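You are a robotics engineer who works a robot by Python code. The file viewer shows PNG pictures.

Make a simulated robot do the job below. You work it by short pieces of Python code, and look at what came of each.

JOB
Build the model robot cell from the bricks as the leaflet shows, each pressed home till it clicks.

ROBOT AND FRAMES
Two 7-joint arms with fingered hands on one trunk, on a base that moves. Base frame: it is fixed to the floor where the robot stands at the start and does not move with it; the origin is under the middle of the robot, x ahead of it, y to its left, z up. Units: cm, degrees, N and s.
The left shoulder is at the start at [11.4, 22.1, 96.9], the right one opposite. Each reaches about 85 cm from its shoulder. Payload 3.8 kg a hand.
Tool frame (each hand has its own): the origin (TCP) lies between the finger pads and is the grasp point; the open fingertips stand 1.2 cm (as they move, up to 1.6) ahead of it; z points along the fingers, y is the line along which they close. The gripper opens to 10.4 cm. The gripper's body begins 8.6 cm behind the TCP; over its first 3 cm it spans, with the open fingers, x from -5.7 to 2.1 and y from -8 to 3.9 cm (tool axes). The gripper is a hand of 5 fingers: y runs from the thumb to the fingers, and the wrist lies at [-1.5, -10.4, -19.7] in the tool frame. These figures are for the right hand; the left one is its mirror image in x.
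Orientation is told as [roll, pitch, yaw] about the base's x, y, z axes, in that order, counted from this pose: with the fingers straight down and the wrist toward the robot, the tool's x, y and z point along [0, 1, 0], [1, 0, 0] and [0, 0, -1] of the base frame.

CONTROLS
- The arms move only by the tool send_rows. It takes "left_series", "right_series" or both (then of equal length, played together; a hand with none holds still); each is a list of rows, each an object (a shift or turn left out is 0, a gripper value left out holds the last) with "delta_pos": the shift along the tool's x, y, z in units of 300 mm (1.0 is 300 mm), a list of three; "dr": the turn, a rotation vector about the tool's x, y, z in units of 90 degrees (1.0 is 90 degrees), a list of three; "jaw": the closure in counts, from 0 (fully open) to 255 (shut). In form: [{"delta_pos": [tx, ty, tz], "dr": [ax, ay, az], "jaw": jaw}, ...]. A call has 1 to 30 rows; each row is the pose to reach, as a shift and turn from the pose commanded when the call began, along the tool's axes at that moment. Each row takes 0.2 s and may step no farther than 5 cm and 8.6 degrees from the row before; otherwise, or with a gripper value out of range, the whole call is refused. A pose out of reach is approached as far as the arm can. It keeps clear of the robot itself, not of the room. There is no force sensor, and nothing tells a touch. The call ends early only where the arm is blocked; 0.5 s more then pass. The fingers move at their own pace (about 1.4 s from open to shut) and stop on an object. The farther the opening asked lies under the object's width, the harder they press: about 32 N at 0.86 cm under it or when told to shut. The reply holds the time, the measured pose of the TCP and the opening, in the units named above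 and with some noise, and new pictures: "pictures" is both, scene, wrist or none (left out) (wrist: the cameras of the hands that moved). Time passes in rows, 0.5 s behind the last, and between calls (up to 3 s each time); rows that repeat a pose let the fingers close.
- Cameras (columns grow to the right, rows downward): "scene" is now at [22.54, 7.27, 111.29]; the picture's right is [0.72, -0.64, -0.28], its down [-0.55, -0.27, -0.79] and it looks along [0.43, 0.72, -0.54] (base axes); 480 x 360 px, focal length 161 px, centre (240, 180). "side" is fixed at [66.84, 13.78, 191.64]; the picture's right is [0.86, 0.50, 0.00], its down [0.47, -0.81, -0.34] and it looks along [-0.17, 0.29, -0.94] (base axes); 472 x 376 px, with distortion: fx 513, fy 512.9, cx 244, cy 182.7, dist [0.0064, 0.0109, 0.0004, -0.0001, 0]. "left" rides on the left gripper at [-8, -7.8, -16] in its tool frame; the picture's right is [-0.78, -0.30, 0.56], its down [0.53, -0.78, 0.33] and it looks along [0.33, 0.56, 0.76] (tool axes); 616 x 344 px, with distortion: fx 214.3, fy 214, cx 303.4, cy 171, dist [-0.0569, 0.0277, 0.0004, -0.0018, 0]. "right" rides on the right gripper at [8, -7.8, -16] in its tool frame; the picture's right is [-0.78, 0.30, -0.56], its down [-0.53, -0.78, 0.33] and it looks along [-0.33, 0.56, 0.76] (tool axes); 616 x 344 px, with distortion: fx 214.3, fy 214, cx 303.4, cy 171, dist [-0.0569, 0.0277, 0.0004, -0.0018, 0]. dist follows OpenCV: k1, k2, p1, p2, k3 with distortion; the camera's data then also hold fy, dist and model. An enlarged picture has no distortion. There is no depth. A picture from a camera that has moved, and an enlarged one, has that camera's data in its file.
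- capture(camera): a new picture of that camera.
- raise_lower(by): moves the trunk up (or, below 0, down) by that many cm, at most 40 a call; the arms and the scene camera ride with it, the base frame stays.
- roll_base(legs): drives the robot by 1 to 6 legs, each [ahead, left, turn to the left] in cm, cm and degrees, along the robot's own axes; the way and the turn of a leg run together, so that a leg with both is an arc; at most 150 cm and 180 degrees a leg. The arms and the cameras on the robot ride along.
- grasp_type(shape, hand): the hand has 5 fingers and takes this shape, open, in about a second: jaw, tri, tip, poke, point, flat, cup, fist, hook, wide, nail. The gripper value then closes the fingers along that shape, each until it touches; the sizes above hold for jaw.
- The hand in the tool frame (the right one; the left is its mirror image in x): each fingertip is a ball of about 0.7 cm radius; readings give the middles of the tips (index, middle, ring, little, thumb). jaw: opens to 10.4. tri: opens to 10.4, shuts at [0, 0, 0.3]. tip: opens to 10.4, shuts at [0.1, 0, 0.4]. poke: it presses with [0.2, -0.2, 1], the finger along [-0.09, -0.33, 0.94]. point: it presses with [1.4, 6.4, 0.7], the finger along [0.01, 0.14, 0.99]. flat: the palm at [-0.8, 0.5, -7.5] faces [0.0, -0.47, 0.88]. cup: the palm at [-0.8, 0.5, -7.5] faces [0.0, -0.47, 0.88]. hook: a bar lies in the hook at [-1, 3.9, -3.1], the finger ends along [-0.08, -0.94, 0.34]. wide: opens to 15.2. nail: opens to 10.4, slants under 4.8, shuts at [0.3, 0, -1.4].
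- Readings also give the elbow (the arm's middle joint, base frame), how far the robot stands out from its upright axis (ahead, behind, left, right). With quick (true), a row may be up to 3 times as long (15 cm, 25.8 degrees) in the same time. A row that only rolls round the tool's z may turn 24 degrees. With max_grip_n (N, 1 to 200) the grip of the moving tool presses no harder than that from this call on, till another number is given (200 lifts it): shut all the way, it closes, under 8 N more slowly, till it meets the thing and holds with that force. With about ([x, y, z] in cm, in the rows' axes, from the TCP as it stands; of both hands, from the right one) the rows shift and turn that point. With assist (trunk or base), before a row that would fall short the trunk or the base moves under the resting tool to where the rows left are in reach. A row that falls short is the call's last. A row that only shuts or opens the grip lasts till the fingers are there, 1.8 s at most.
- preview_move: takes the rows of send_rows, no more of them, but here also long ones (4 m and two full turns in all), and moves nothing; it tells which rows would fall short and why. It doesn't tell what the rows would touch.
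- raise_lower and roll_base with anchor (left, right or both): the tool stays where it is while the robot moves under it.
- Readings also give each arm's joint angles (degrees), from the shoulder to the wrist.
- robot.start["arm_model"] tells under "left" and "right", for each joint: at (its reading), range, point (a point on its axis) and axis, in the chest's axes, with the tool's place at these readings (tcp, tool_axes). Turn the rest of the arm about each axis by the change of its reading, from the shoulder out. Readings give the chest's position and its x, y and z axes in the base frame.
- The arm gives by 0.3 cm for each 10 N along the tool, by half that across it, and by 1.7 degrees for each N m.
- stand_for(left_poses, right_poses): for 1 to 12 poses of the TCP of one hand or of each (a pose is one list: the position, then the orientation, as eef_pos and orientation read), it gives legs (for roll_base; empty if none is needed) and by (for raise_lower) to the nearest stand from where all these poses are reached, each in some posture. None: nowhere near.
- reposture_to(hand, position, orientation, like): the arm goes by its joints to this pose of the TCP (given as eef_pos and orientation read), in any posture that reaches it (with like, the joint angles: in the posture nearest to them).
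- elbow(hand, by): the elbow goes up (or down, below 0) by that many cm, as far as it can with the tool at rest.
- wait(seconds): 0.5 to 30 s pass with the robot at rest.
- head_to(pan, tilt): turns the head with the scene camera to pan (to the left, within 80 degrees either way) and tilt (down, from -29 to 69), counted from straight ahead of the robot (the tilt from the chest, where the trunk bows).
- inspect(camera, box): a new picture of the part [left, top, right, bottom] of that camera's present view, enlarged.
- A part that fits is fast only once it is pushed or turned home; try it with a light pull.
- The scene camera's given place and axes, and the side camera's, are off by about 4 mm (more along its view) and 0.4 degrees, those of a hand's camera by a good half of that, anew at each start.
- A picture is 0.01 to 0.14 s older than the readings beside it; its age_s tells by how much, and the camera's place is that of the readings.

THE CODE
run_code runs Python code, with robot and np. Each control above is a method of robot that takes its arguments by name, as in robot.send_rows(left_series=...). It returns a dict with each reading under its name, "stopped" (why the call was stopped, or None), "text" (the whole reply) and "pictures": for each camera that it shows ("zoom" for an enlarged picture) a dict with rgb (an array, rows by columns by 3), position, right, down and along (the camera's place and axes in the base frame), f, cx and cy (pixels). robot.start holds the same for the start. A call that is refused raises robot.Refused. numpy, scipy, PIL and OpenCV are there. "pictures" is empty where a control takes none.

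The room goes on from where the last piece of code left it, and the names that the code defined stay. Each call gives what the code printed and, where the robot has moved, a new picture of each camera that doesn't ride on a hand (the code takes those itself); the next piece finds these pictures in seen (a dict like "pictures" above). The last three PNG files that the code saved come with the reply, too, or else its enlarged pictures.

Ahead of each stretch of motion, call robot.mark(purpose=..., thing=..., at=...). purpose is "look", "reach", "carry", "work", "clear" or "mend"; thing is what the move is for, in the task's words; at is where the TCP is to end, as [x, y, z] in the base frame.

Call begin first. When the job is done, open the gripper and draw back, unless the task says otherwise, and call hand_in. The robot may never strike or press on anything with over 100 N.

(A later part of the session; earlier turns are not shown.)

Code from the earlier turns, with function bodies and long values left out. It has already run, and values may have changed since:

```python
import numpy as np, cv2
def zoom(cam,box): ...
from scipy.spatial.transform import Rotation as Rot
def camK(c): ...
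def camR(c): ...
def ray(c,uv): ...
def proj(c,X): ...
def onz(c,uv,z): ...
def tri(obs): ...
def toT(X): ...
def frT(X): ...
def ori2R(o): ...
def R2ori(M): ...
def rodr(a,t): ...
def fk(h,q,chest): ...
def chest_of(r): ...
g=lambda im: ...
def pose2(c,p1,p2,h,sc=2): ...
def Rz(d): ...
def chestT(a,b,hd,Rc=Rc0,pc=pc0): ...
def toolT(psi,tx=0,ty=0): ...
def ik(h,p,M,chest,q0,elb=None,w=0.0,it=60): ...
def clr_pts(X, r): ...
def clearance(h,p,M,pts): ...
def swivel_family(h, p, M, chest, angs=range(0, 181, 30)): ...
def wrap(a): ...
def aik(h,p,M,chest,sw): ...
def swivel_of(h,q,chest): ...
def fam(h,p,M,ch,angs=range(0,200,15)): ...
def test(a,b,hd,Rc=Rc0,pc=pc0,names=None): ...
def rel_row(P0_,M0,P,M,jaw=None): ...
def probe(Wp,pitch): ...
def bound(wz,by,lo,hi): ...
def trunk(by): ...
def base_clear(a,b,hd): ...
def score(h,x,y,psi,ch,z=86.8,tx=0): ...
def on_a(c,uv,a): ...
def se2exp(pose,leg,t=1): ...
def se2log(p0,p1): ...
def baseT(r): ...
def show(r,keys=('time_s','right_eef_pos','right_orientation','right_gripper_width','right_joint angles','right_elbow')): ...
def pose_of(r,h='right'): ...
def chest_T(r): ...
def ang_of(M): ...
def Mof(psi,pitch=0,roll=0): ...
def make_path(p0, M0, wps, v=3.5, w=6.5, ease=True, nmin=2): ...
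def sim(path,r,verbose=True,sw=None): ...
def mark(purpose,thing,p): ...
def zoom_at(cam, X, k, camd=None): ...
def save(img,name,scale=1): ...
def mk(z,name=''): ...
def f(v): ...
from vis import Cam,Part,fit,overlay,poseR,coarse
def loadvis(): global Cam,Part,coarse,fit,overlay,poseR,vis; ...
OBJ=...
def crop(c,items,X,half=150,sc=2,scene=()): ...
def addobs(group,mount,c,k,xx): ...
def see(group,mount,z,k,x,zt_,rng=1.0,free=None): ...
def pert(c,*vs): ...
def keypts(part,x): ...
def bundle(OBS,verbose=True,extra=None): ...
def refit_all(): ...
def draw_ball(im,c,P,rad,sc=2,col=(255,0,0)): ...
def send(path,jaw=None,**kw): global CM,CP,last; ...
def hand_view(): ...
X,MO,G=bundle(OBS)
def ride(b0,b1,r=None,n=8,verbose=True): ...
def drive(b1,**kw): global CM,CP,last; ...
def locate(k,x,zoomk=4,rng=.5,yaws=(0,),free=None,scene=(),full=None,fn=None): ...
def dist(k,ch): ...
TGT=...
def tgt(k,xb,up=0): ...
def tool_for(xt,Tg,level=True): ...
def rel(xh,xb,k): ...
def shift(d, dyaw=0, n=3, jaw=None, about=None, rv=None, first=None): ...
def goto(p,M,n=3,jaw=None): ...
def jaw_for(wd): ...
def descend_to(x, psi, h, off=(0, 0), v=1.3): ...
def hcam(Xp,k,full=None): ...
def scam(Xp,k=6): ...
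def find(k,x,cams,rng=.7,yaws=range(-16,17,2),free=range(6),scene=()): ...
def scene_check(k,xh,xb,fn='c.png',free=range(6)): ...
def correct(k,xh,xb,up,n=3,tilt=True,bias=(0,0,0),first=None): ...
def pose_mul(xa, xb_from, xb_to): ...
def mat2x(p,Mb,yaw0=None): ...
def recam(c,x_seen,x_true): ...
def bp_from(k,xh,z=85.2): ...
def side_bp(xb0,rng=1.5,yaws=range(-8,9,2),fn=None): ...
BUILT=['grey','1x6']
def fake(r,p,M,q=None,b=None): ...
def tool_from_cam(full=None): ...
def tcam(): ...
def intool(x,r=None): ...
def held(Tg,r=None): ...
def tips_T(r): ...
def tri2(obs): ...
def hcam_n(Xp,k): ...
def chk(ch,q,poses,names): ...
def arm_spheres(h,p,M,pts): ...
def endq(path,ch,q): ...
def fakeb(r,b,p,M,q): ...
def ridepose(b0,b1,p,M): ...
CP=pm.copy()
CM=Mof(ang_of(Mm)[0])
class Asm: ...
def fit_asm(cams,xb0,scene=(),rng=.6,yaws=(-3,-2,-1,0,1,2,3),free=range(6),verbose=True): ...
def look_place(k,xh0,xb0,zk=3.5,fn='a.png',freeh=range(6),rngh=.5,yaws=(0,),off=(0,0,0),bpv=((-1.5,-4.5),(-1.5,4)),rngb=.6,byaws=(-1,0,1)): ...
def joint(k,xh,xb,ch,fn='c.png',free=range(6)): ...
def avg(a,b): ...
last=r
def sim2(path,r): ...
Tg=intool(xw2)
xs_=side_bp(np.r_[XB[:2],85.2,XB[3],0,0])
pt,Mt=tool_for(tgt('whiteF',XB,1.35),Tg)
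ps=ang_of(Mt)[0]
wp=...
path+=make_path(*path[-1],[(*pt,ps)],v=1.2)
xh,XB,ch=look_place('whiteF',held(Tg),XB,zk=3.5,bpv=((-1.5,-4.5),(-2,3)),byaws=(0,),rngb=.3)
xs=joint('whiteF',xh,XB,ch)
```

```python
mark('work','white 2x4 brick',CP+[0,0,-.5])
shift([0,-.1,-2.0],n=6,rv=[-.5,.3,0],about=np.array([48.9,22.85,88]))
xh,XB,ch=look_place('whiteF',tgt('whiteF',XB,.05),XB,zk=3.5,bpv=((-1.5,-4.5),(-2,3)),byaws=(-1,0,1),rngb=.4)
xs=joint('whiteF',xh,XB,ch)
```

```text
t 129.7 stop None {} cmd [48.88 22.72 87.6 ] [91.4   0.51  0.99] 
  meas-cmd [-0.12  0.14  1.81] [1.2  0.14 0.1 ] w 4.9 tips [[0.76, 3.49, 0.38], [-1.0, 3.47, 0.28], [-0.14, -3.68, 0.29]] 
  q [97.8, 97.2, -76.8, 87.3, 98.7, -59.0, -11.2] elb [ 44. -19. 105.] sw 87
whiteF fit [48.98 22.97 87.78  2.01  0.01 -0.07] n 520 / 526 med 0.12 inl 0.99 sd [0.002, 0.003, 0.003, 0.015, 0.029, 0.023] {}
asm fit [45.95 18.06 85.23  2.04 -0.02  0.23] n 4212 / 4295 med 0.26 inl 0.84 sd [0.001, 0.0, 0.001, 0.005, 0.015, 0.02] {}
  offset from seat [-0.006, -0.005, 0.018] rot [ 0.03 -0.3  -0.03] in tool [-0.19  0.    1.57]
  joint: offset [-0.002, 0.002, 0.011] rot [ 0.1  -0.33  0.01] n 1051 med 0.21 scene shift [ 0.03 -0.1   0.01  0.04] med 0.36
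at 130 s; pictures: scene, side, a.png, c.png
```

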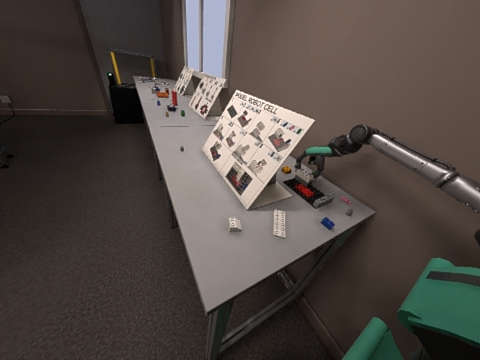

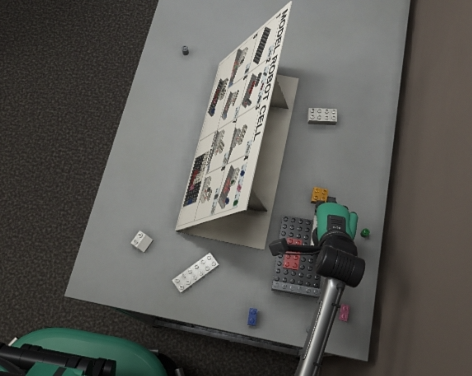

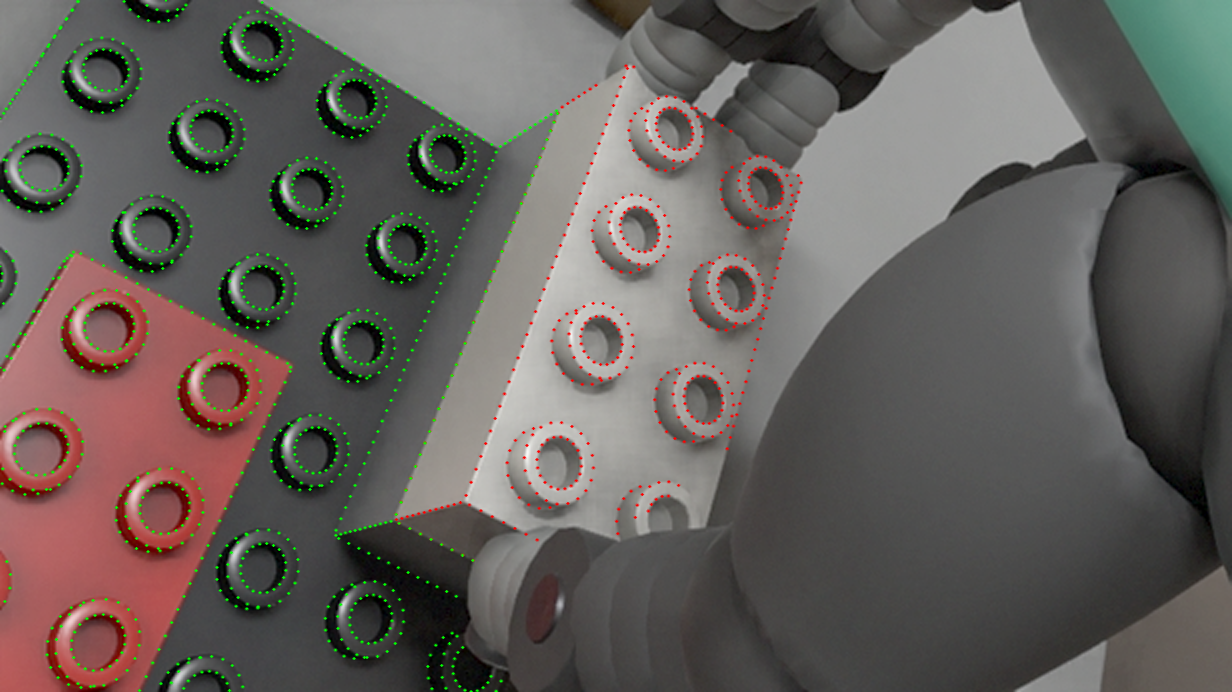

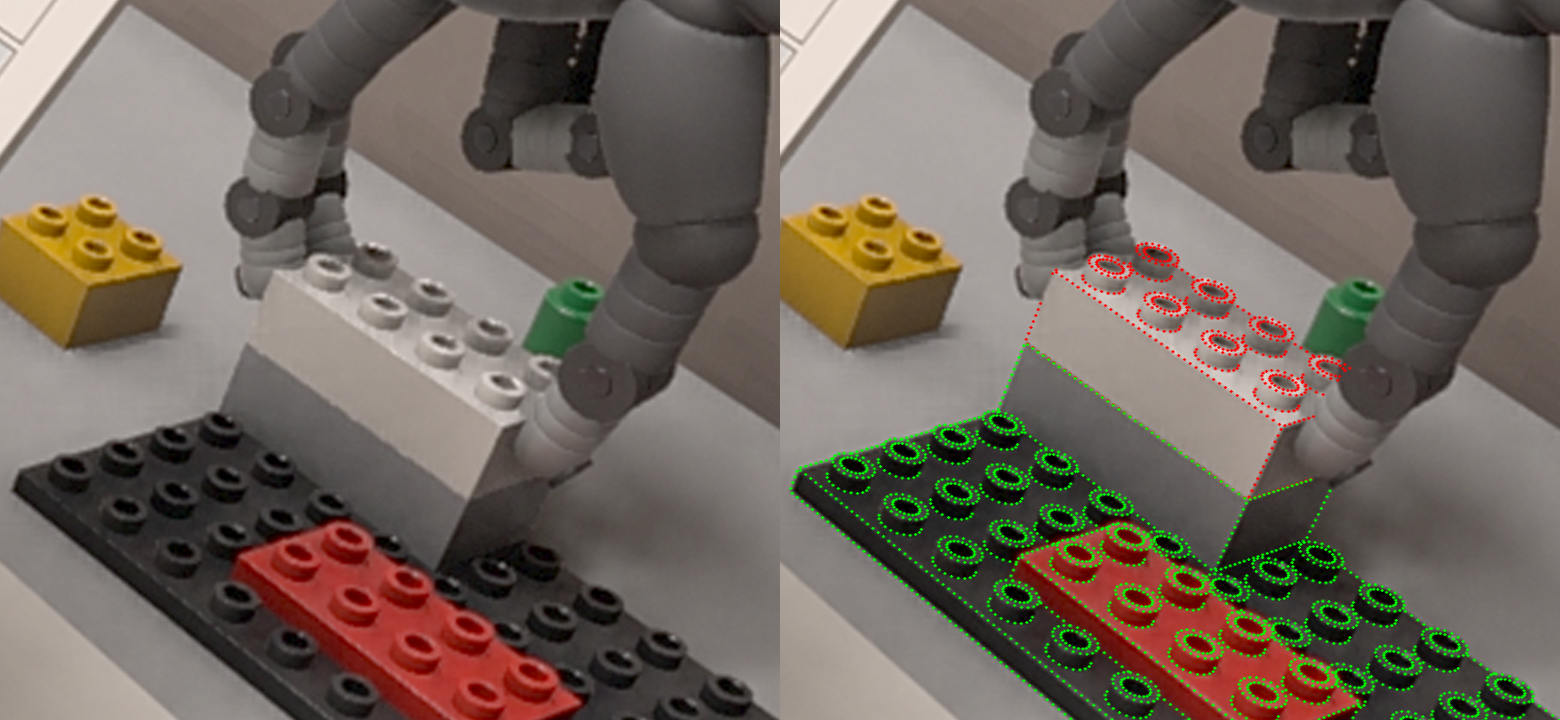

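```python
pm,Mm=pose_of(last)
mark('work','white 2x4 brick',pm+[0,0,.25])
path=[(CP+[0,0,-.2],CM),(CP+[0,0,-.2],CM)]
pe=np.array([CP[0]-.03,CP[1]+.08,pm[2]+.32]);Me=Mof(91.4,0,.75)
path+=goto(pe,Me,4)
send(path)
xh,XB2,ch=look_place('whiteF',tgt('whiteF',XB,.0)+[0,0,.1,0,0,0],XB,zk=3.5,bpv=((-1.5,-4.5),(-2,3)),byaws=(-1,0,1),rngb=.4)
xs=joint('whiteF',xh,XB2,ch)
```

```text
t 131.2 stop None {} cmd [48.85 22.8  89.73] [91.4   0.    0.75] 
  meas-cmd [ 0.04  0.04 -0.01] [-0.21  0.54 -0.  ] w 4.83 tips [[0.93, 3.38, 0.42], [-0.96, 3.5, 0.32], [-0.08, -3.66, 0.3]] 
  q [97.5, 97.6, -74.1, 87.9, 98.2, -61.5, -10.4] elb [ 44. -19. 105.] sw 86
whiteF fit [48.95 22.75 87.93  2.37 -0.68 -0.74] n 520 / 530 med 0.13 inl 0.98 sd [0.002, 0.003, 0.004, 0.016, 0.031, 0.025] {}
asm fit [45.98 17.8  85.39  2.42 -0.61 -0.48] n 4190 / 4279 med 0.28 inl 0.83 sd [0.001, 0.0, 0.002, 0.005, 0.017, 0.022] {}
  offset from seat [-0.005, -0.006, 0.023] rot [-0.08 -0.26 -0.05] in tool [-0.14 -0.03  1.69]
  joint: offset [0.001, 0.002, 0.013] rot [ 0.01 -0.3  -0.01] n 1052 med 0.22 scene shift [ 0.09 -0.09 -0.02  0.07] med 0.35
at 131 s; pictures: scene, side, a.png, c.png
```

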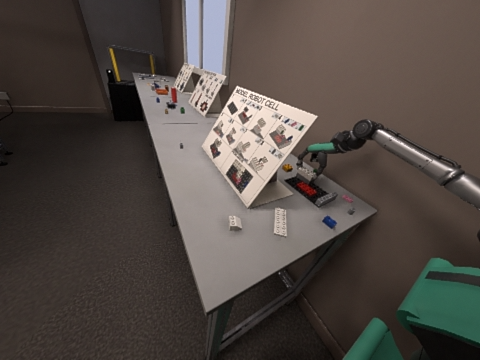

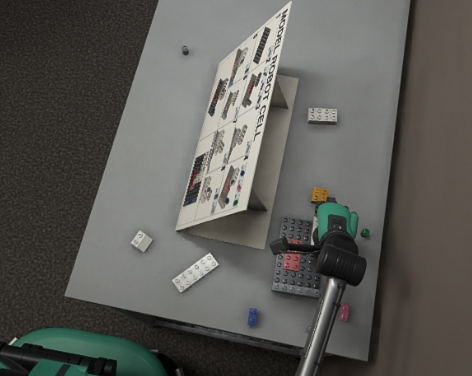

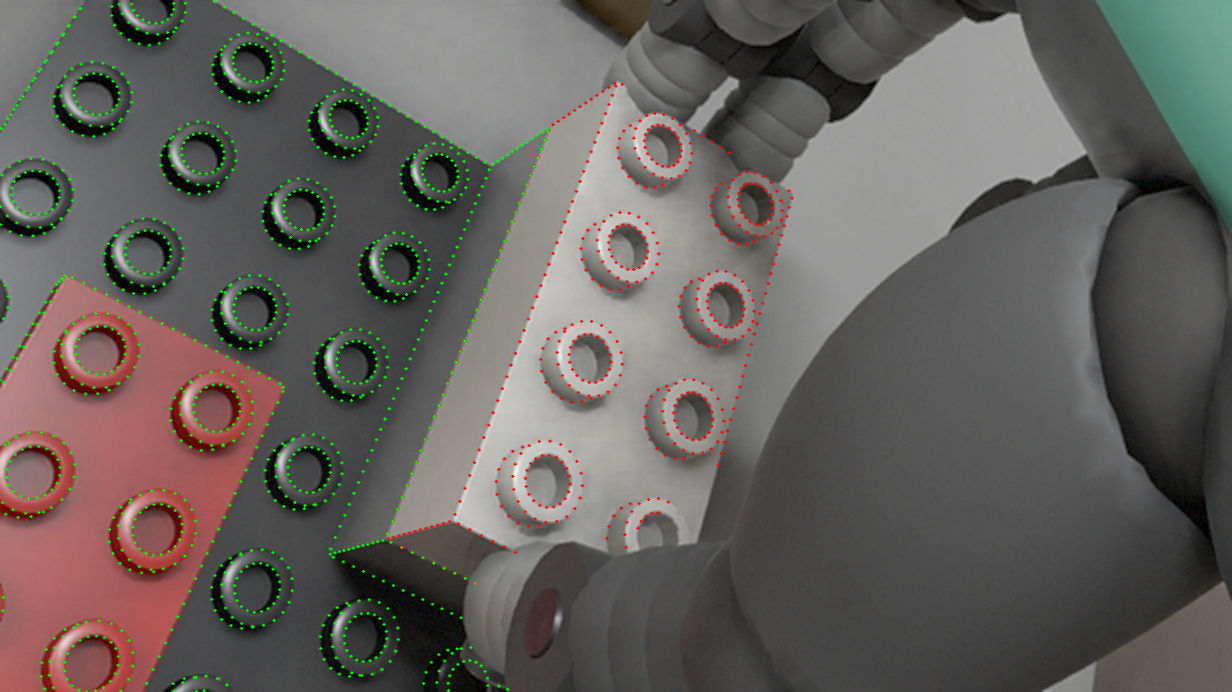

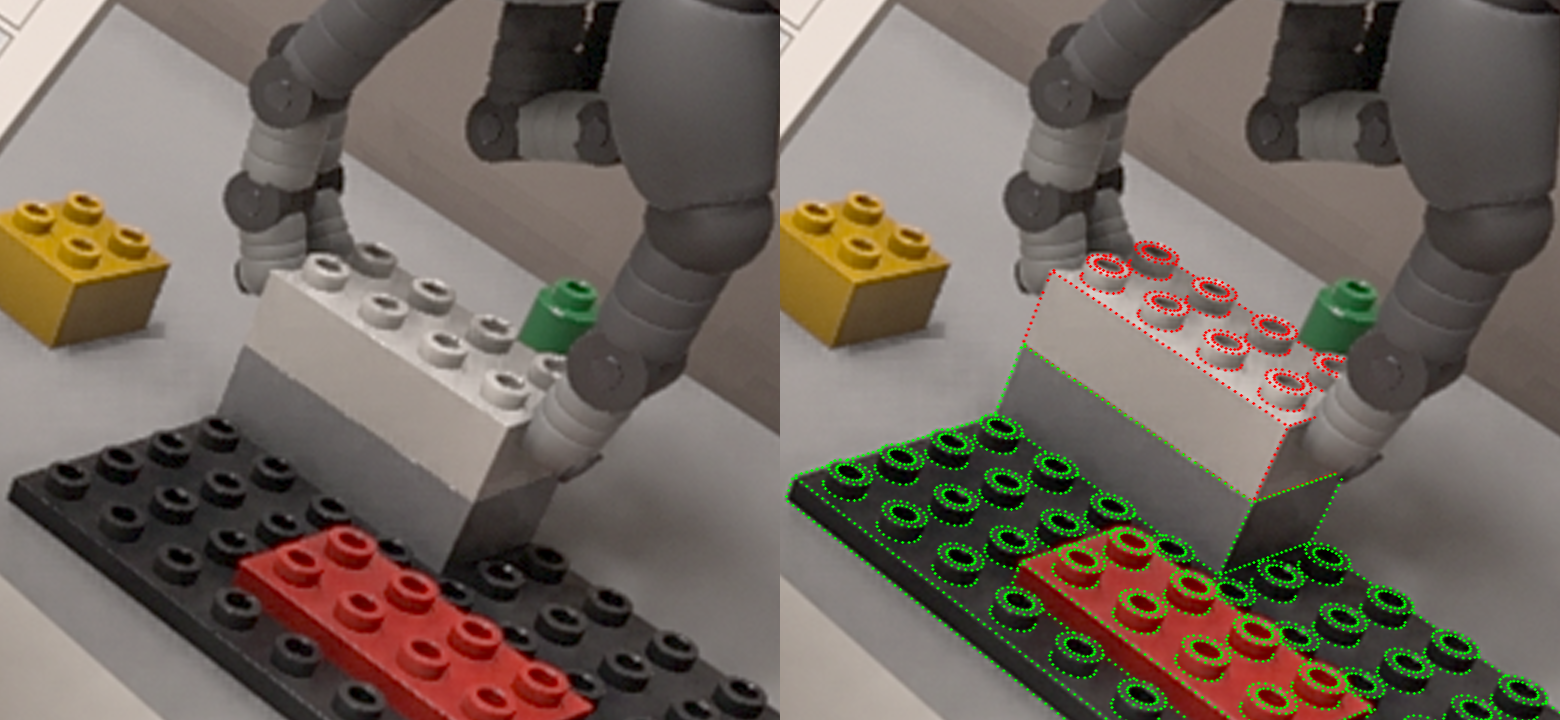

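```python
BUILT.append('whiteF')
XB=np.r_[45.95,17.85,85.2,2.3,0,0]
chs=chest_T(last);q=last['right_joint angles']
def test_path(wp,p=None,M=None,r=None,v=4,w=7.5):
    path=make_path(CP if p is None else p,CM if M is None else M,wp,v=v,w=w);o=sim2(path,r or last);print(len(path),*o);return path
xb_=X['blue'];tb=tgt('blue',XB);tp=tgt('pink',XB);tg=tgt('green',XB);print(tb,tp,tg)
wp=[(48.85,22.8,94,92),(44,13,95,140),(xb_[0],xb_[1],92,184),(xb_[0],xb_[1],86.9,184)]
test_path(wp)
wp+=[(xb_[0],xb_[1],92,184),(tb[0],tb[1],93,92),(tb[0],tb[1],89.4,92)]
test_path(wp)
wp+=[(tb[0],tb[1],94,92),(56.66,8.39,90,87),(56.66,8.39,84.3,87)]
test_path(wp)
wp+=[(56.66,8.39,92,87),(tp[0],tp[1],92,182),(tp[0],tp[1],85.6,182)]
test_path(wp)
for ps in (60,70,80,90):
    print(ps,end=' ');test_path(wp+[(tp[0],tp[1],94,182),(58.58,25.39,93,ps),(58.58,25.39,86.8,ps)])
    print('    ',chk(chs,q,[(58.58,25.39,86.8,ps)],['green']))
```

```text
[46.24 10.66 87.75 92.3   0.    0.  ] [44.45 15.39 86.46 92.3   0.    0.  ] [45.12 18.62 86.46  2.3   0.    0.  ]
17 [ 6.2 17.2  5.1] [  99.   96.  -83.   86.   97. -105.  -96.] [105. 111. -69. 103. 131. -65. -10.] 0.0
31 [ 6.2 18.2  5. ] [  94.   96.  -81.   86.   97. -106.  -95.] [105. 123. -69. 112. 131. -56. -10.] 0.0
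37 [ 1.1 15.6  5. ] [  95.   96.  -86.   86.   97. -106.  -94.] [105. 123. -69. 112. 131. -52. -10.] 0.01
53 [-0.  14.4  5. ] [  94.   85.  -83.   67.   97. -110. -103.] [105. 123. -69. 112. 131. -54. -10.] 0.01
60 73 [-0.2 14.6  5. ] [  94.   83.  -83.   63.   76. -115. -102.] [105. 123. -68. 112. 131. -55.  17.] 0.0
     green d54 m53 c-0
70 71 [-0.3 15.   5. ] [  95.   83.  -85.   62.   84. -113. -101.] [105. 123. -68. 112. 131. -53.   2.] 0.01
     green d55 m54 c-0
80 70 [-0.6 15.   5. ] [  94.   83.  -84.   59.   92. -114. -102.] [105. 123. -68. 112. 131. -54. -10.] 0.0
     green d56 m54 c-0
90 69 [-1.7 14.6  5. ] [  94.   83.  -83.   54.   97. -115. -103.] [106. 123. -69. 112. 131. -55. -10.] 0.01
     green d57 m51 c-1
at 131 s; pictures: none, as the robot has not moved
```

```python
def Mlean(psi,lean=0,pit=0):
    # lean>0: top of the hand goes toward tool +x (about tool y); pit about tool x
    return Mof(psi)@Rot.from_euler('y',-lean,degrees=True).as_matrix()@Rot.from_euler('x',pit,degrees=True).as_matrix()
print(Mlean(90,10)@[0,0,-10], ang_of(Mlean(90,10)))
def at_pose(p,M,r=None,q0=None,ch=None):
    r=r or last;ch=ch or chest_T(r);p=np.array(p,float)
    so=[s_ for s_ in aik('right',p,M,ch,83) if s_[0][5]<0 and s_[0][0]>0]
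    if not so:return 'NO'
    qq,mg,pts=so[0];Xs,rs=arm_spheres('right',p,M,pts);w,t,l=clr_pts(Xs,rs)
    return 'q %s wall %.1f(#%d) leaf %.1f(#%d)'%(qq.round(0),w.min(),w.argmin(),l.min(),l.argmin())
for ps in (60,75,90):
    for ln in (0,10,15,20): print('green',ps,ln,at_pose((58.58,25.39,86.8),Mlean(ps,ln)))
for ln in (0,5,10):print('pink',ln,at_pose((56.66,8.39,84.3),Mlean(87,ln)),'| place',at_pose((44.45,15.39,85.6),Mlean(182,ln)))
for ps in (75,90,100):
    for ln in (10,15,20): print('green place',ps,ln,at_pose((45.1,18.6,88.1),Mlean(ps,ln)))
```

```text
[-1.74  0.    9.85] [ 90.   0. -10.]
green 60 0 q [ 38.  88. -15.  73.  76. -60.  17.] wall -0.2(#19) leaf 12.0(#17)
green 60 10 q [ 61.  86. -38.  76.  64. -65.  20.] wall 0.5(#19) leaf 10.8(#17)
green 60 15 q [ 67.  85. -45.  78.  59. -67.  22.] wall 0.9(#19) leaf 10.3(#17)
green 60 20 q [ 71.  84. -49.  79.  53. -69.  23.] wall 1.3(#19) leaf 9.5(#17)
green 75 0 q [ 59.  87. -36.  67.  89. -59.  -6.] wall -0.3(#19) leaf 13.1(#17)
green 75 10 q [ 36.  87. -13.  74.  76. -59.  -0.] wall 0.5(#19) leaf 11.6(#17)
green 75 15 q [ 30.  87.  -7.  77.  69. -60.   3.] wall 0.9(#19) leaf 11.0(#17)
green 75 20 q [ 28.  87.  -6.  80.  62. -61.   5.] wall 1.4(#19) leaf 10.5(#17)
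green 90 0 q [ 91.  85. -68.  57. 102. -63. -30.] wall -1.4(#23) leaf 14.8(#17)
green 90 10 q [ 46.  88. -23.  69.  90. -58. -23.] wall 0.8(#19) leaf 13.2(#17)
green 90 15 q [ 10.  87.  12.  73.  83. -56. -20.] wall 1.2(#19) leaf 12.6(#17)
green 90 20 NO
pink 0 q [116. 120. -95.  94. 100. -61. -25.] wall 1.1(#23) leaf 20.0(#20) | place q [  71.   85.  -49.   68.  121. -105. -102.] wall 5.6(#22) leaf 6.7(#19)
pink 5 q [116. 122. -95.  98.  94. -59. -23.] wall 2.2(#19) leaf 19.7(#20) | place q [  31.   87.   -9.   72.  122. -101. -104.] wall 5.5(#22) leaf 7.1(#19)
pink 10 q [116. 123. -95. 102.  88. -57. -20.] wall 2.6(#19) leaf 19.3(#20) | place q [ 159.   94. -137.   76.  123.  -97. -107.] wall 5.5(#22) leaf 7.5(#19)
green place 75 10 q [119. 106. -94. 114.  66. -69.  24.] wall 14.0(#19) leaf 2.2(#17)
green place 75 15 q [121. 105. -97. 116.  61. -72.  26.] wall 14.4(#19) leaf 1.7(#17)
green place 75 20 q [ 124.  103. -100.  118.   55.  -75.   26.] wall 14.9(#19) leaf 1.3(#17)
green place 90 10 q [117. 108. -92. 111.  77. -63.   4.] wall 14.2(#19) leaf 5.8(#17)
green place 90 15 q [118. 108. -94. 114.  71. -64.   6.] wall 14.7(#19) leaf 5.6(#17)
green place 90 20 q [119. 107. -96. 117.  65. -65.   8.] wall 15.2(#19) leaf 5.4(#17)
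green place 100 10 q [116. 108. -92. 108.  86. -61. -11.] wall 13.8(#23) leaf 6.8(#20)
green place 100 15 q [117. 109. -93. 112.  80. -60.  -9.] wall 15.0(#19) leaf 6.4(#20)
green place 100 20 q [118. 109. -94. 115.  73. -60.  -6.] wall 15.4(#6) leaf 6.0(#20)
at 131 s; pictures: none, as the robot has not moved
```

```python
mark('clear','white 2x4 brick',CP+[0,0,3])
p1=CP+[0,0,-.2]
send([(p1,CM),(p1,CM)],jaw=[255,jaw_for(7.5)])
wp=[(CP[0],CP[1],92.6,92),(47.5,19.5,94.6,108),(42.5,9,94.3,160),(xb_[0],xb_[1],91.2,183.9)]
path=make_path(CP,CM,wp,v=3.5,w=7.8);print(len(path),sim2(path,last))
jl=[jaw_for(7.5)]*3+list(np.linspace(jaw_for(7.5),jaw_for(3.3),7));jl+=[jl[-1]]*(len(path)-len(jl))
mark('reach','blue 1x2 brick',(xb_[0],xb_[1],86.9))
send(path,jaw=jl)
xb1,c=locate('blue',xb_,zoomk=5,rng=.8,yaws=(-4,-2,0,2,4),fn='a.png')
print(xb1, intool(xb1)[0])
```

```text
t 133.0 stop None {} cmd [48.85 22.8  89.53] [91.4   0.    0.75] 
  meas-cmd [-0.07  0.03 -0.01] [-0.31  0.54 -0.1 ] w 7.68 tips [[0.9, 4.54, 0.36], [-0.76, 4.5, 0.41], [0.02, -4.62, 0.31]] 
  q [97.4, 97.4, -74.2, 87.8, 98.2, -61.5, -10.4] elb [ 44. -19. 105.] sw 86
15 (array([ 5.6, 18.5,  5.2]), array([  98.,   97.,  -78.,   87.,   97., -104.,  -92.]), array([104., 110., -70., 102., 131., -64., -10.]), np.float64(0.02))
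t 136.4 stop None {} cmd [38.75  3.77 91.2 ] [-176.1    0.     0. ] 
  meas-cmd [0.02 0.03 0.01] [ 0.27  0.42 -0.1 ] w 2.9 tips [[0.9, 2.32, 0.41], [-0.97, 2.32, 0.39], [0.08, -2.35, 0.21]] 
  q [108.9, 109.6, -82.1, 102.0, 129.5, -104.7, -91.0] elb [ 43. -26. 105.] sw 83
blue fit [38.62  3.64 85.11  3.33  0.    0.  ] n 212 / 215 med 0.29 inl 0.89 sd [0.009, 0.008, 0.021, 0.093] {}
[38.62  3.64 85.11  3.33  0.    0.  ] [0.06 0.07 6.12]
at 136 s; pictures: scene, side, a.png
```

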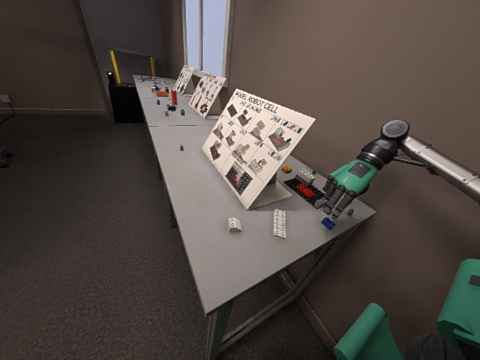

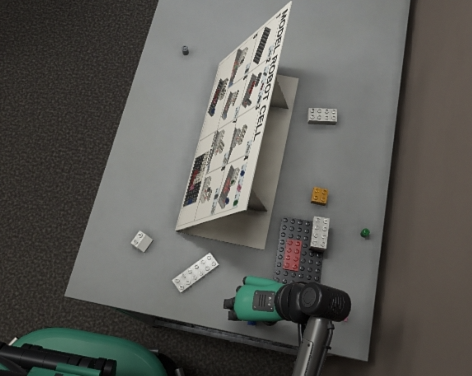

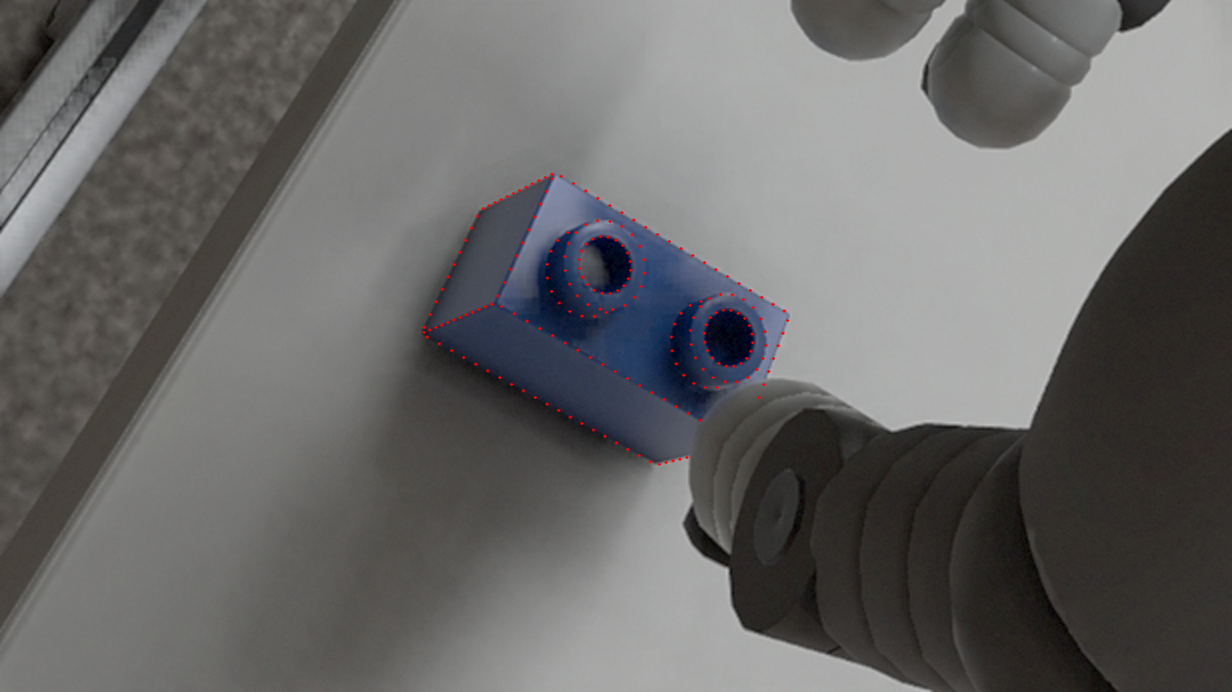

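```python
xb1[2]=85.18;xb1[0]+=.03;xb1[1]+=.02
path=descend_to(xb1,xb1[3]+180,1.6,(-.02,0))
mark('reach','blue 1x2 brick',path[-1][0])
send(path+[path[-1]],jaw=[jaw_for(3.3)]*len(path)+[255],max_grip_n=14)
c=hcam(xb1[:3]+[0,0,1.4],5)
xb2=find('blue',xb1,[c],rng=.6,yaws=range(-10,11,2))
Tg=intool(xb2);print(Tg[0],Rot.from_matrix(Tg[1]).as_euler('xyz',degrees=True))
save(overlay(c,[(OBJ['blue'][0],xb2)]),'a.png')
```

```text
t 139.4 stop None {} cmd [38.64  3.63 86.78] [-176.67    0.      0.  ] 
  meas-cmd [0.01 0.05 0.12] [-0.01  0.1  -0.03] w 1.06 tips [[0.81, 1.09, 0.34], [-0.82, 1.22, 0.41], [-0.04, -1.38, 0.31]] 
  q [106.1, 111.1, -87.0, 103.7, 127.6, -98.5, -95.1] elb [ 43. -27. 104.] sw 88
blue fit [38.73  3.75 85.2   2.82  0.14 -0.35] n 130 / 137 med 0.32 inl 0.87 sd [0.015, 0.011, 0.029, 0.156, 0.143, 0.152] {}
[-0.07  0.02  1.65] [-179.75    0.32  -89.56]
at 139 s; pictures: scene, side, a.png
```

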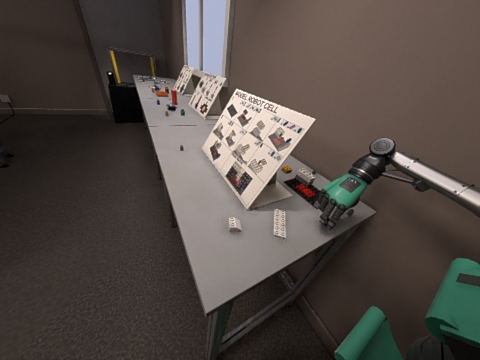

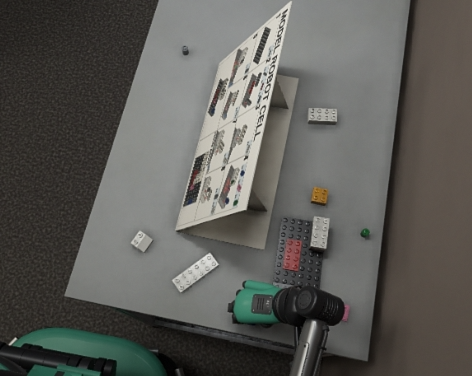

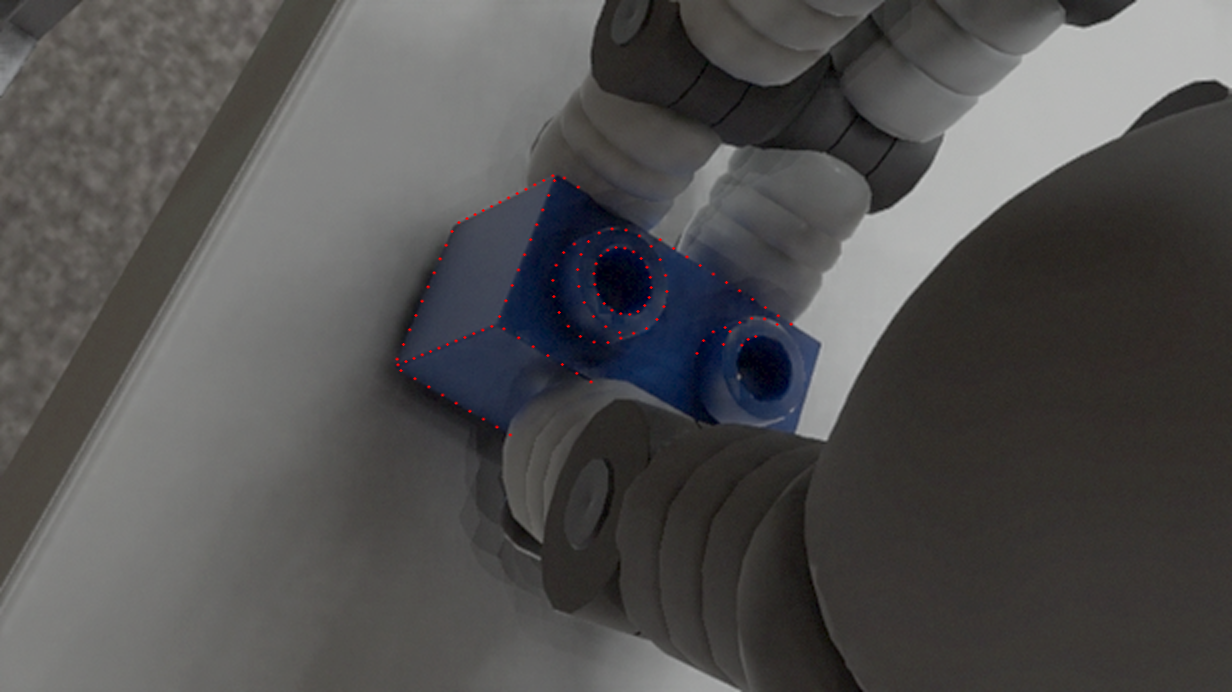

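```python
TGT['blue']=(0,-7.2,2.55,-90)
pt,Mt=tool_for(tgt('blue',XB,1.25),Tg);ps=ang_of(Mt)[0];print(pt,ps)
wp=[(CP[0],CP[1],89.5,182),(41,6,92.4,150),(pt[0]-.3,pt[1]-.3,92.4,ps+6),(*pt,ps)]
path=make_path(CP,CM,wp,v=2.5,w=7.8);print(len(path),sim2(path,last))
mark('carry','blue 1x2 brick',pt)
send(path)
xh,XB,ch=look_place('blue',held(Tg),XB,zk=4,yaws=range(-8,9,2),bpv=((-1.5,-1.5),(-2,4)),byaws=(-2,-1,0,1,2))
xs=joint('blue',xh,XB,ch)
```

```text
[46.17 10.64 90.65] 92.73598144091343
15 (array([ 8.3, 17.9, 11.4]), array([  99.,  111.,  -85.,  103.,  103., -101.,  -94.]), array([108., 122., -75., 112., 129., -60., -12.]), np.float64(0.0))
t 142.9 stop None {} cmd [46.17 10.64 90.65] [92.74  0.    0.  ] 
  meas-cmd [0.   0.14 0.03] [ 0.07  0.6  -0.14] w 1.02 tips [[0.74, 1.08, 0.39], [-0.82, 1.22, 0.41], [-0.04, -1.38, 0.31]] 
  q [99.5, 121.7, -77.0, 111.7, 103.6, -60.0, -11.9] elb [ 41. -32. 107.] sw 89
blue fit [ 46.26  10.72  89.15 -88.15  -0.78  -0.27] n 138 / 139 med 0.14 inl 0.95 sd [0.005, 0.006, 0.013, 0.057, 0.063, 0.058] {}
asm fit [46.01 17.84 85.33  2.5   0.05 -0.16] n 5414 / 6400 med 0.22 inl 0.91 sd [0.001, 0.002, 0.002, 0.004, 0.01, 0.012] {}
  offset from seat [-0.055, 0.08, 1.275] rot [-0.83 -0.11 -0.65] in tool [-0.08 -0.    1.66]
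  joint: offset [-0.069, 0.059, 1.31] rot [-0.9  -0.16 -0.68] n 311 med 0.24 scene shift [ 0.01 -0.11 -0.1  -0.05] med 0.37
at 143 s; pictures: scene, side, a.png, c.png
```

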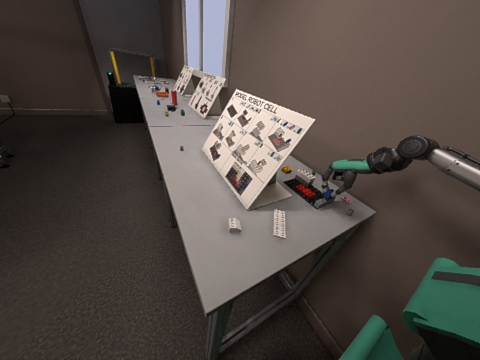

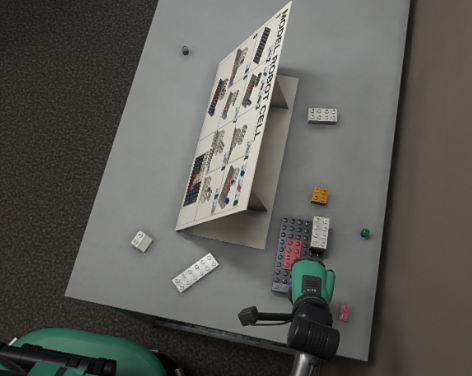

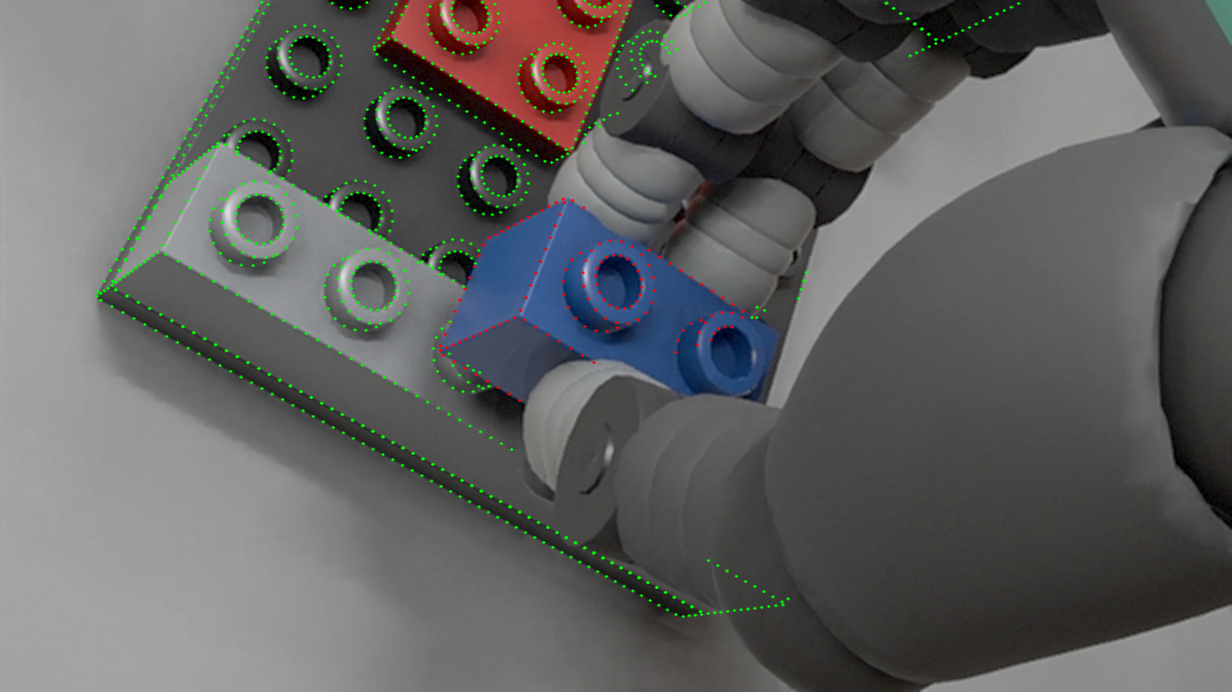

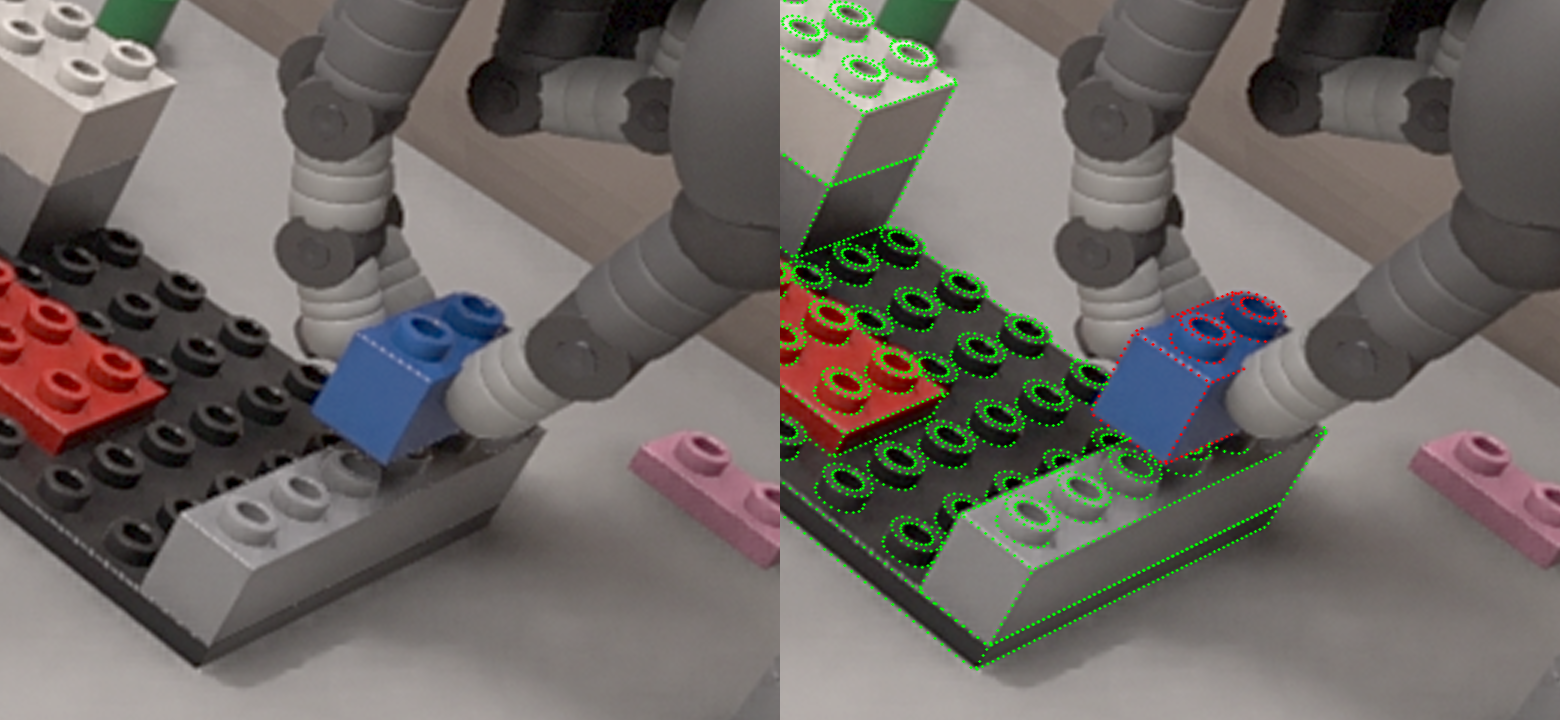

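```python
Tg=intool(xh)
mark('carry','blue 1x2 brick',CP+[0.06,-.07,-1.1])
correct('blue',avg(xh,xs),XB,0.66,bias=(0,-.2,0))
xh,XB,ch=look_place('blue',held(Tg),XB,zk=4,bpv=((-1.5,-1.5),(-2,4)),byaws=(0,),rngb=.3)
xs=joint('blue',xh,XB,ch)
d,rv=rel(avg(xh,xs),XB,'blue')
if np.abs(d[:2]).max()<.15:
    correct('blue',avg(xh,xs),XB,0.2,bias=(0,-.2,0),first=1)
    xh,XB,ch=look_place('blue',held(Tg),XB,zk=4,bpv=((-1.5,-1.5),(-2,4)),byaws=(0,),rngb=.3)
    xs=joint('blue',xh,XB,ch)
```

```text
t 144.0 stop None {} cmd [46.24 10.55 90.02] [93.41 -0.86 -0.11] 
  meas-cmd [ 0.1   0.04 -0.01] [-0.28  0.3  -0.  ] w 1.02 tips [[0.8, 1.21, 0.44], [-0.82, 1.22, 0.41], [-0.04, -1.38, 0.31]] 
  q [99.7, 122.4, -78.6, 112.0, 103.9, -58.3, -13.7] elb [ 41. -32. 107.] sw 89
blue fit [ 46.33  10.54  88.36 -87.7   -0.24  -0.52] n 148 / 151 med 0.16 inl 0.92 sd [0.006, 0.008, 0.014, 0.072, 0.075, 0.072] {}
asm fit [45.95 17.75 85.28  2.37 -0.04  0.05] n 5257 / 6275 med 0.21 inl 0.91 sd [0.001, 0.002, 0.002, 0.003, 0.01, 0.011] {}
  offset from seat [0.084, -0.023, 0.527] rot [-0.2  -0.57 -0.07] in tool [-0.08 -0.01  1.65]
  joint: offset [0.077, -0.034, 0.538] rot [-0.26 -0.52 -0.1 ] n 329 med 0.25 scene shift [ 0.03 -0.04 -0.04  0.07] med 0.37
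t 144.8 stop None {} cmd [46.16 10.56 89.68] [93.48 -1.11  0.22] 
  meas-cmd [ 0.07 -0.04  0.12] [-0.34  0.36  0.02] w 1.02 tips [[0.8, 1.21, 0.44], [-0.82, 1.22, 0.41], [-0.04, -1.38, 0.31]] 
  q [99.8, 122.5, -79.1, 111.9, 104.3, -57.8, -14.1] elb [ 41. -32. 106.] sw 89
blue fit [ 46.4   10.55  88.07 -87.62  -0.    -0.03] n 129 / 131 med 0.14 inl 0.96 sd [0.005, 0.007, 0.014, 0.065, 0.069, 0.064] {}
asm fit [46.05 17.73 85.18  2.55 -0.07 -0.03] n 5097 / 6163 med 0.22 inl 0.91 sd [0.001, 0.002, 0.002, 0.004, 0.011, 0.012] {}
  offset from seat [0.025, 0.013, 0.329] rot [ 0.07 -0.   -0.16] in tool [-0.08 -0.01  1.65]
  joint: offset [0.022, 0.008, 0.334] rot [ 0.04  0.01 -0.13] n 300 med 0.21 scene shift [-0.08 -0.04  0.08 -0.05] med 0.38
at 145 s; pictures: scene, side, a.png, c.png
```

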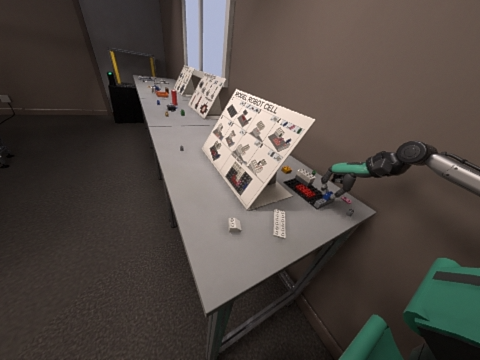

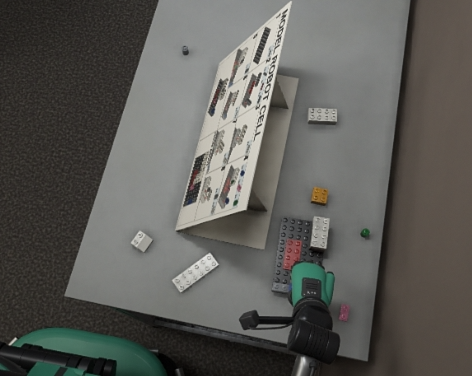

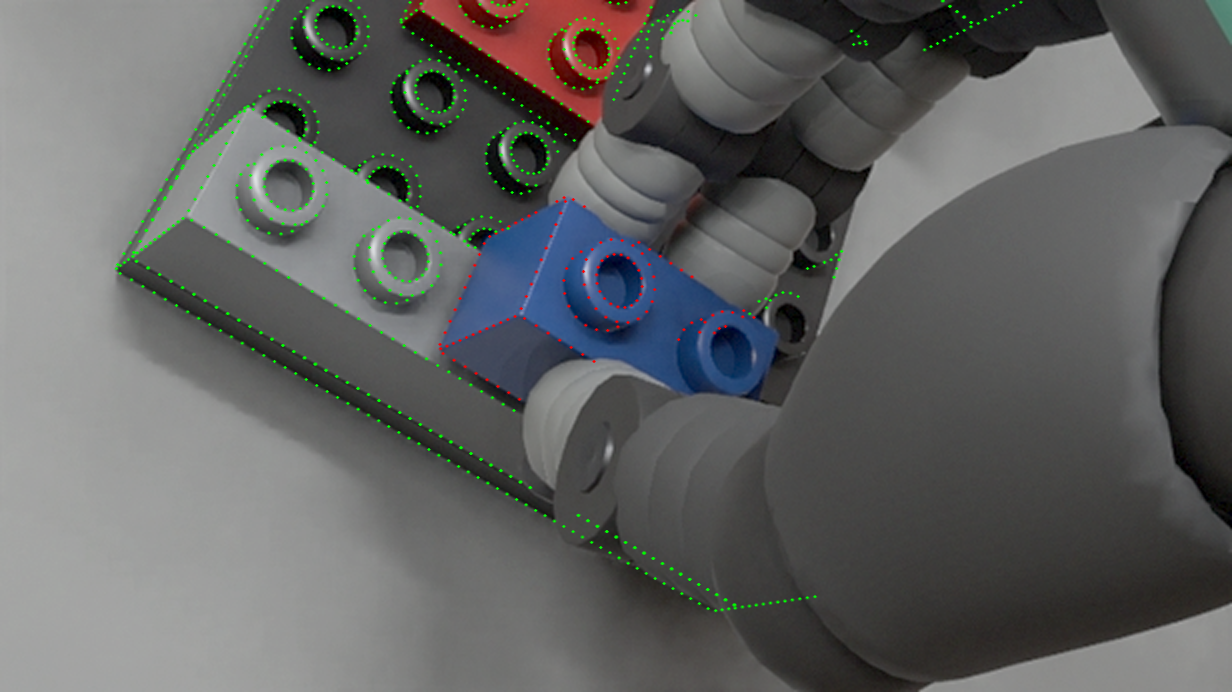

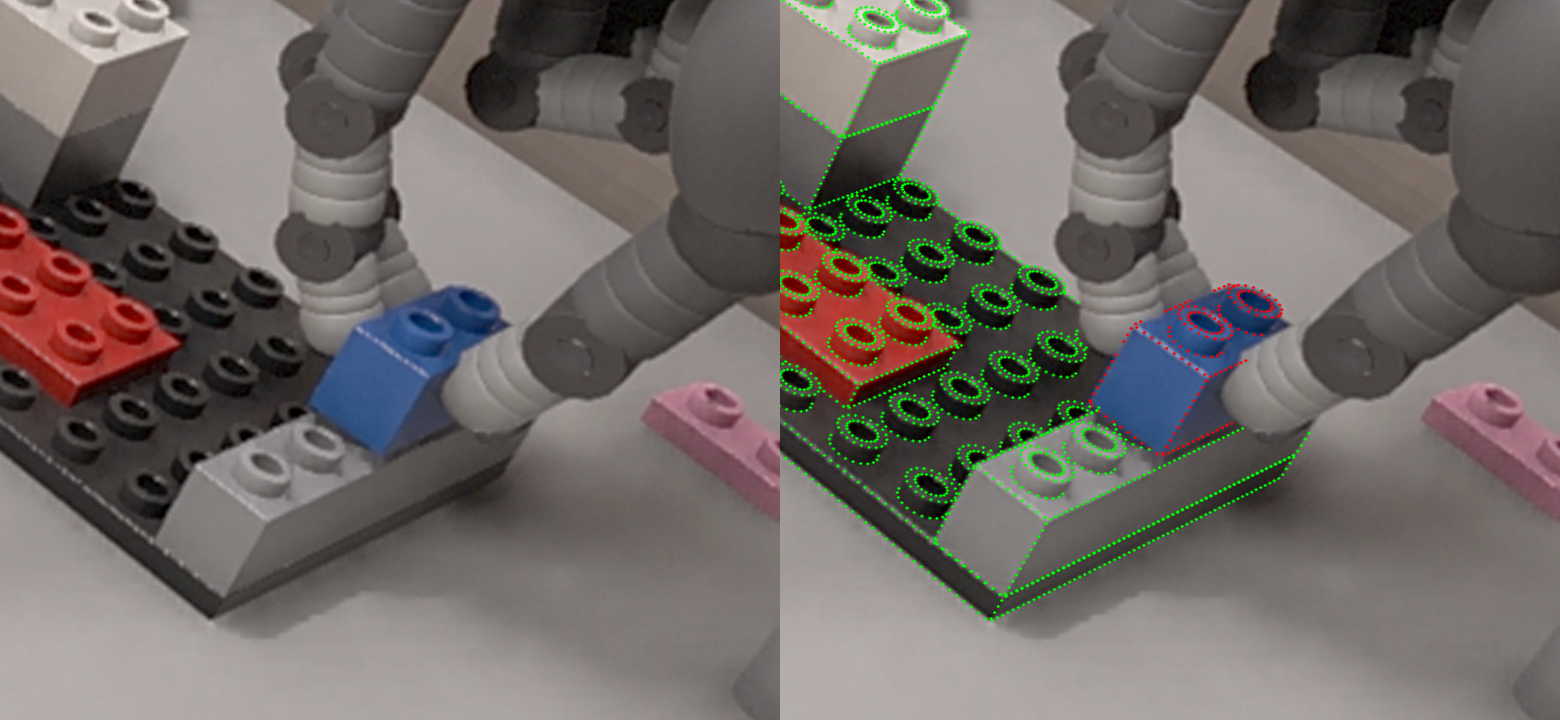

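```python
mark('work','blue 1x2 brick',CP+[0,0,-.35])
send(goto(CP+[0,-.03,-1.0],CM,4),jaw=255,max_grip_n=18)
xh,XB,ch=look_place('blue',tgt('blue',XB,.05),XB,zk=4,yaws=(-2,0,2),bpv=((-1.5,-1.5),(-2,4)),byaws=(-1,0,1),rngb=.4)
xs=joint('blue',xh,XB,ch)
```

```text
t 146.0 stop None {} cmd [46.16 10.53 88.68] [93.48 -1.11  0.22] 
  meas-cmd [0.04 0.03 0.52] [ 0.28  0.2  -0.08] w 1.02 tips [[0.8, 1.21, 0.44], [-0.78, 1.13, 0.41], [0.05, -1.22, 0.29]] 
  q [99.7, 122.8, -80.1, 112.2, 104.1, -56.2, -14.4] elb [ 41. -32. 106.] sw 90
blue fit [ 46.16  10.61  87.65 -87.75   0.43  -0.06] n 129 / 131 med 0.15 inl 0.96 sd [0.005, 0.009, 0.016, 0.078, 0.079, 0.066] {}
asm fit [45.82 17.76 85.17  2.4   0.04  0.03] n 4973 / 6182 med 0.21 inl 0.92 sd [0.001, 0.002, 0.002, 0.003, 0.01, 0.011] {}
  offset from seat [0.044, 0.046, -0.065] rot [ 0.39 -0.1  -0.15] in tool [-0.1   0.03  1.58]
  joint: offset [0.028, 0.02, -0.019] rot [ 0.37 -0.21 -0.15] n 296 med 0.26 scene shift [ 0.18 -0.01  0.07  0.08] med 0.38
at 146 s; pictures: scene, side, a.png, c.png
```

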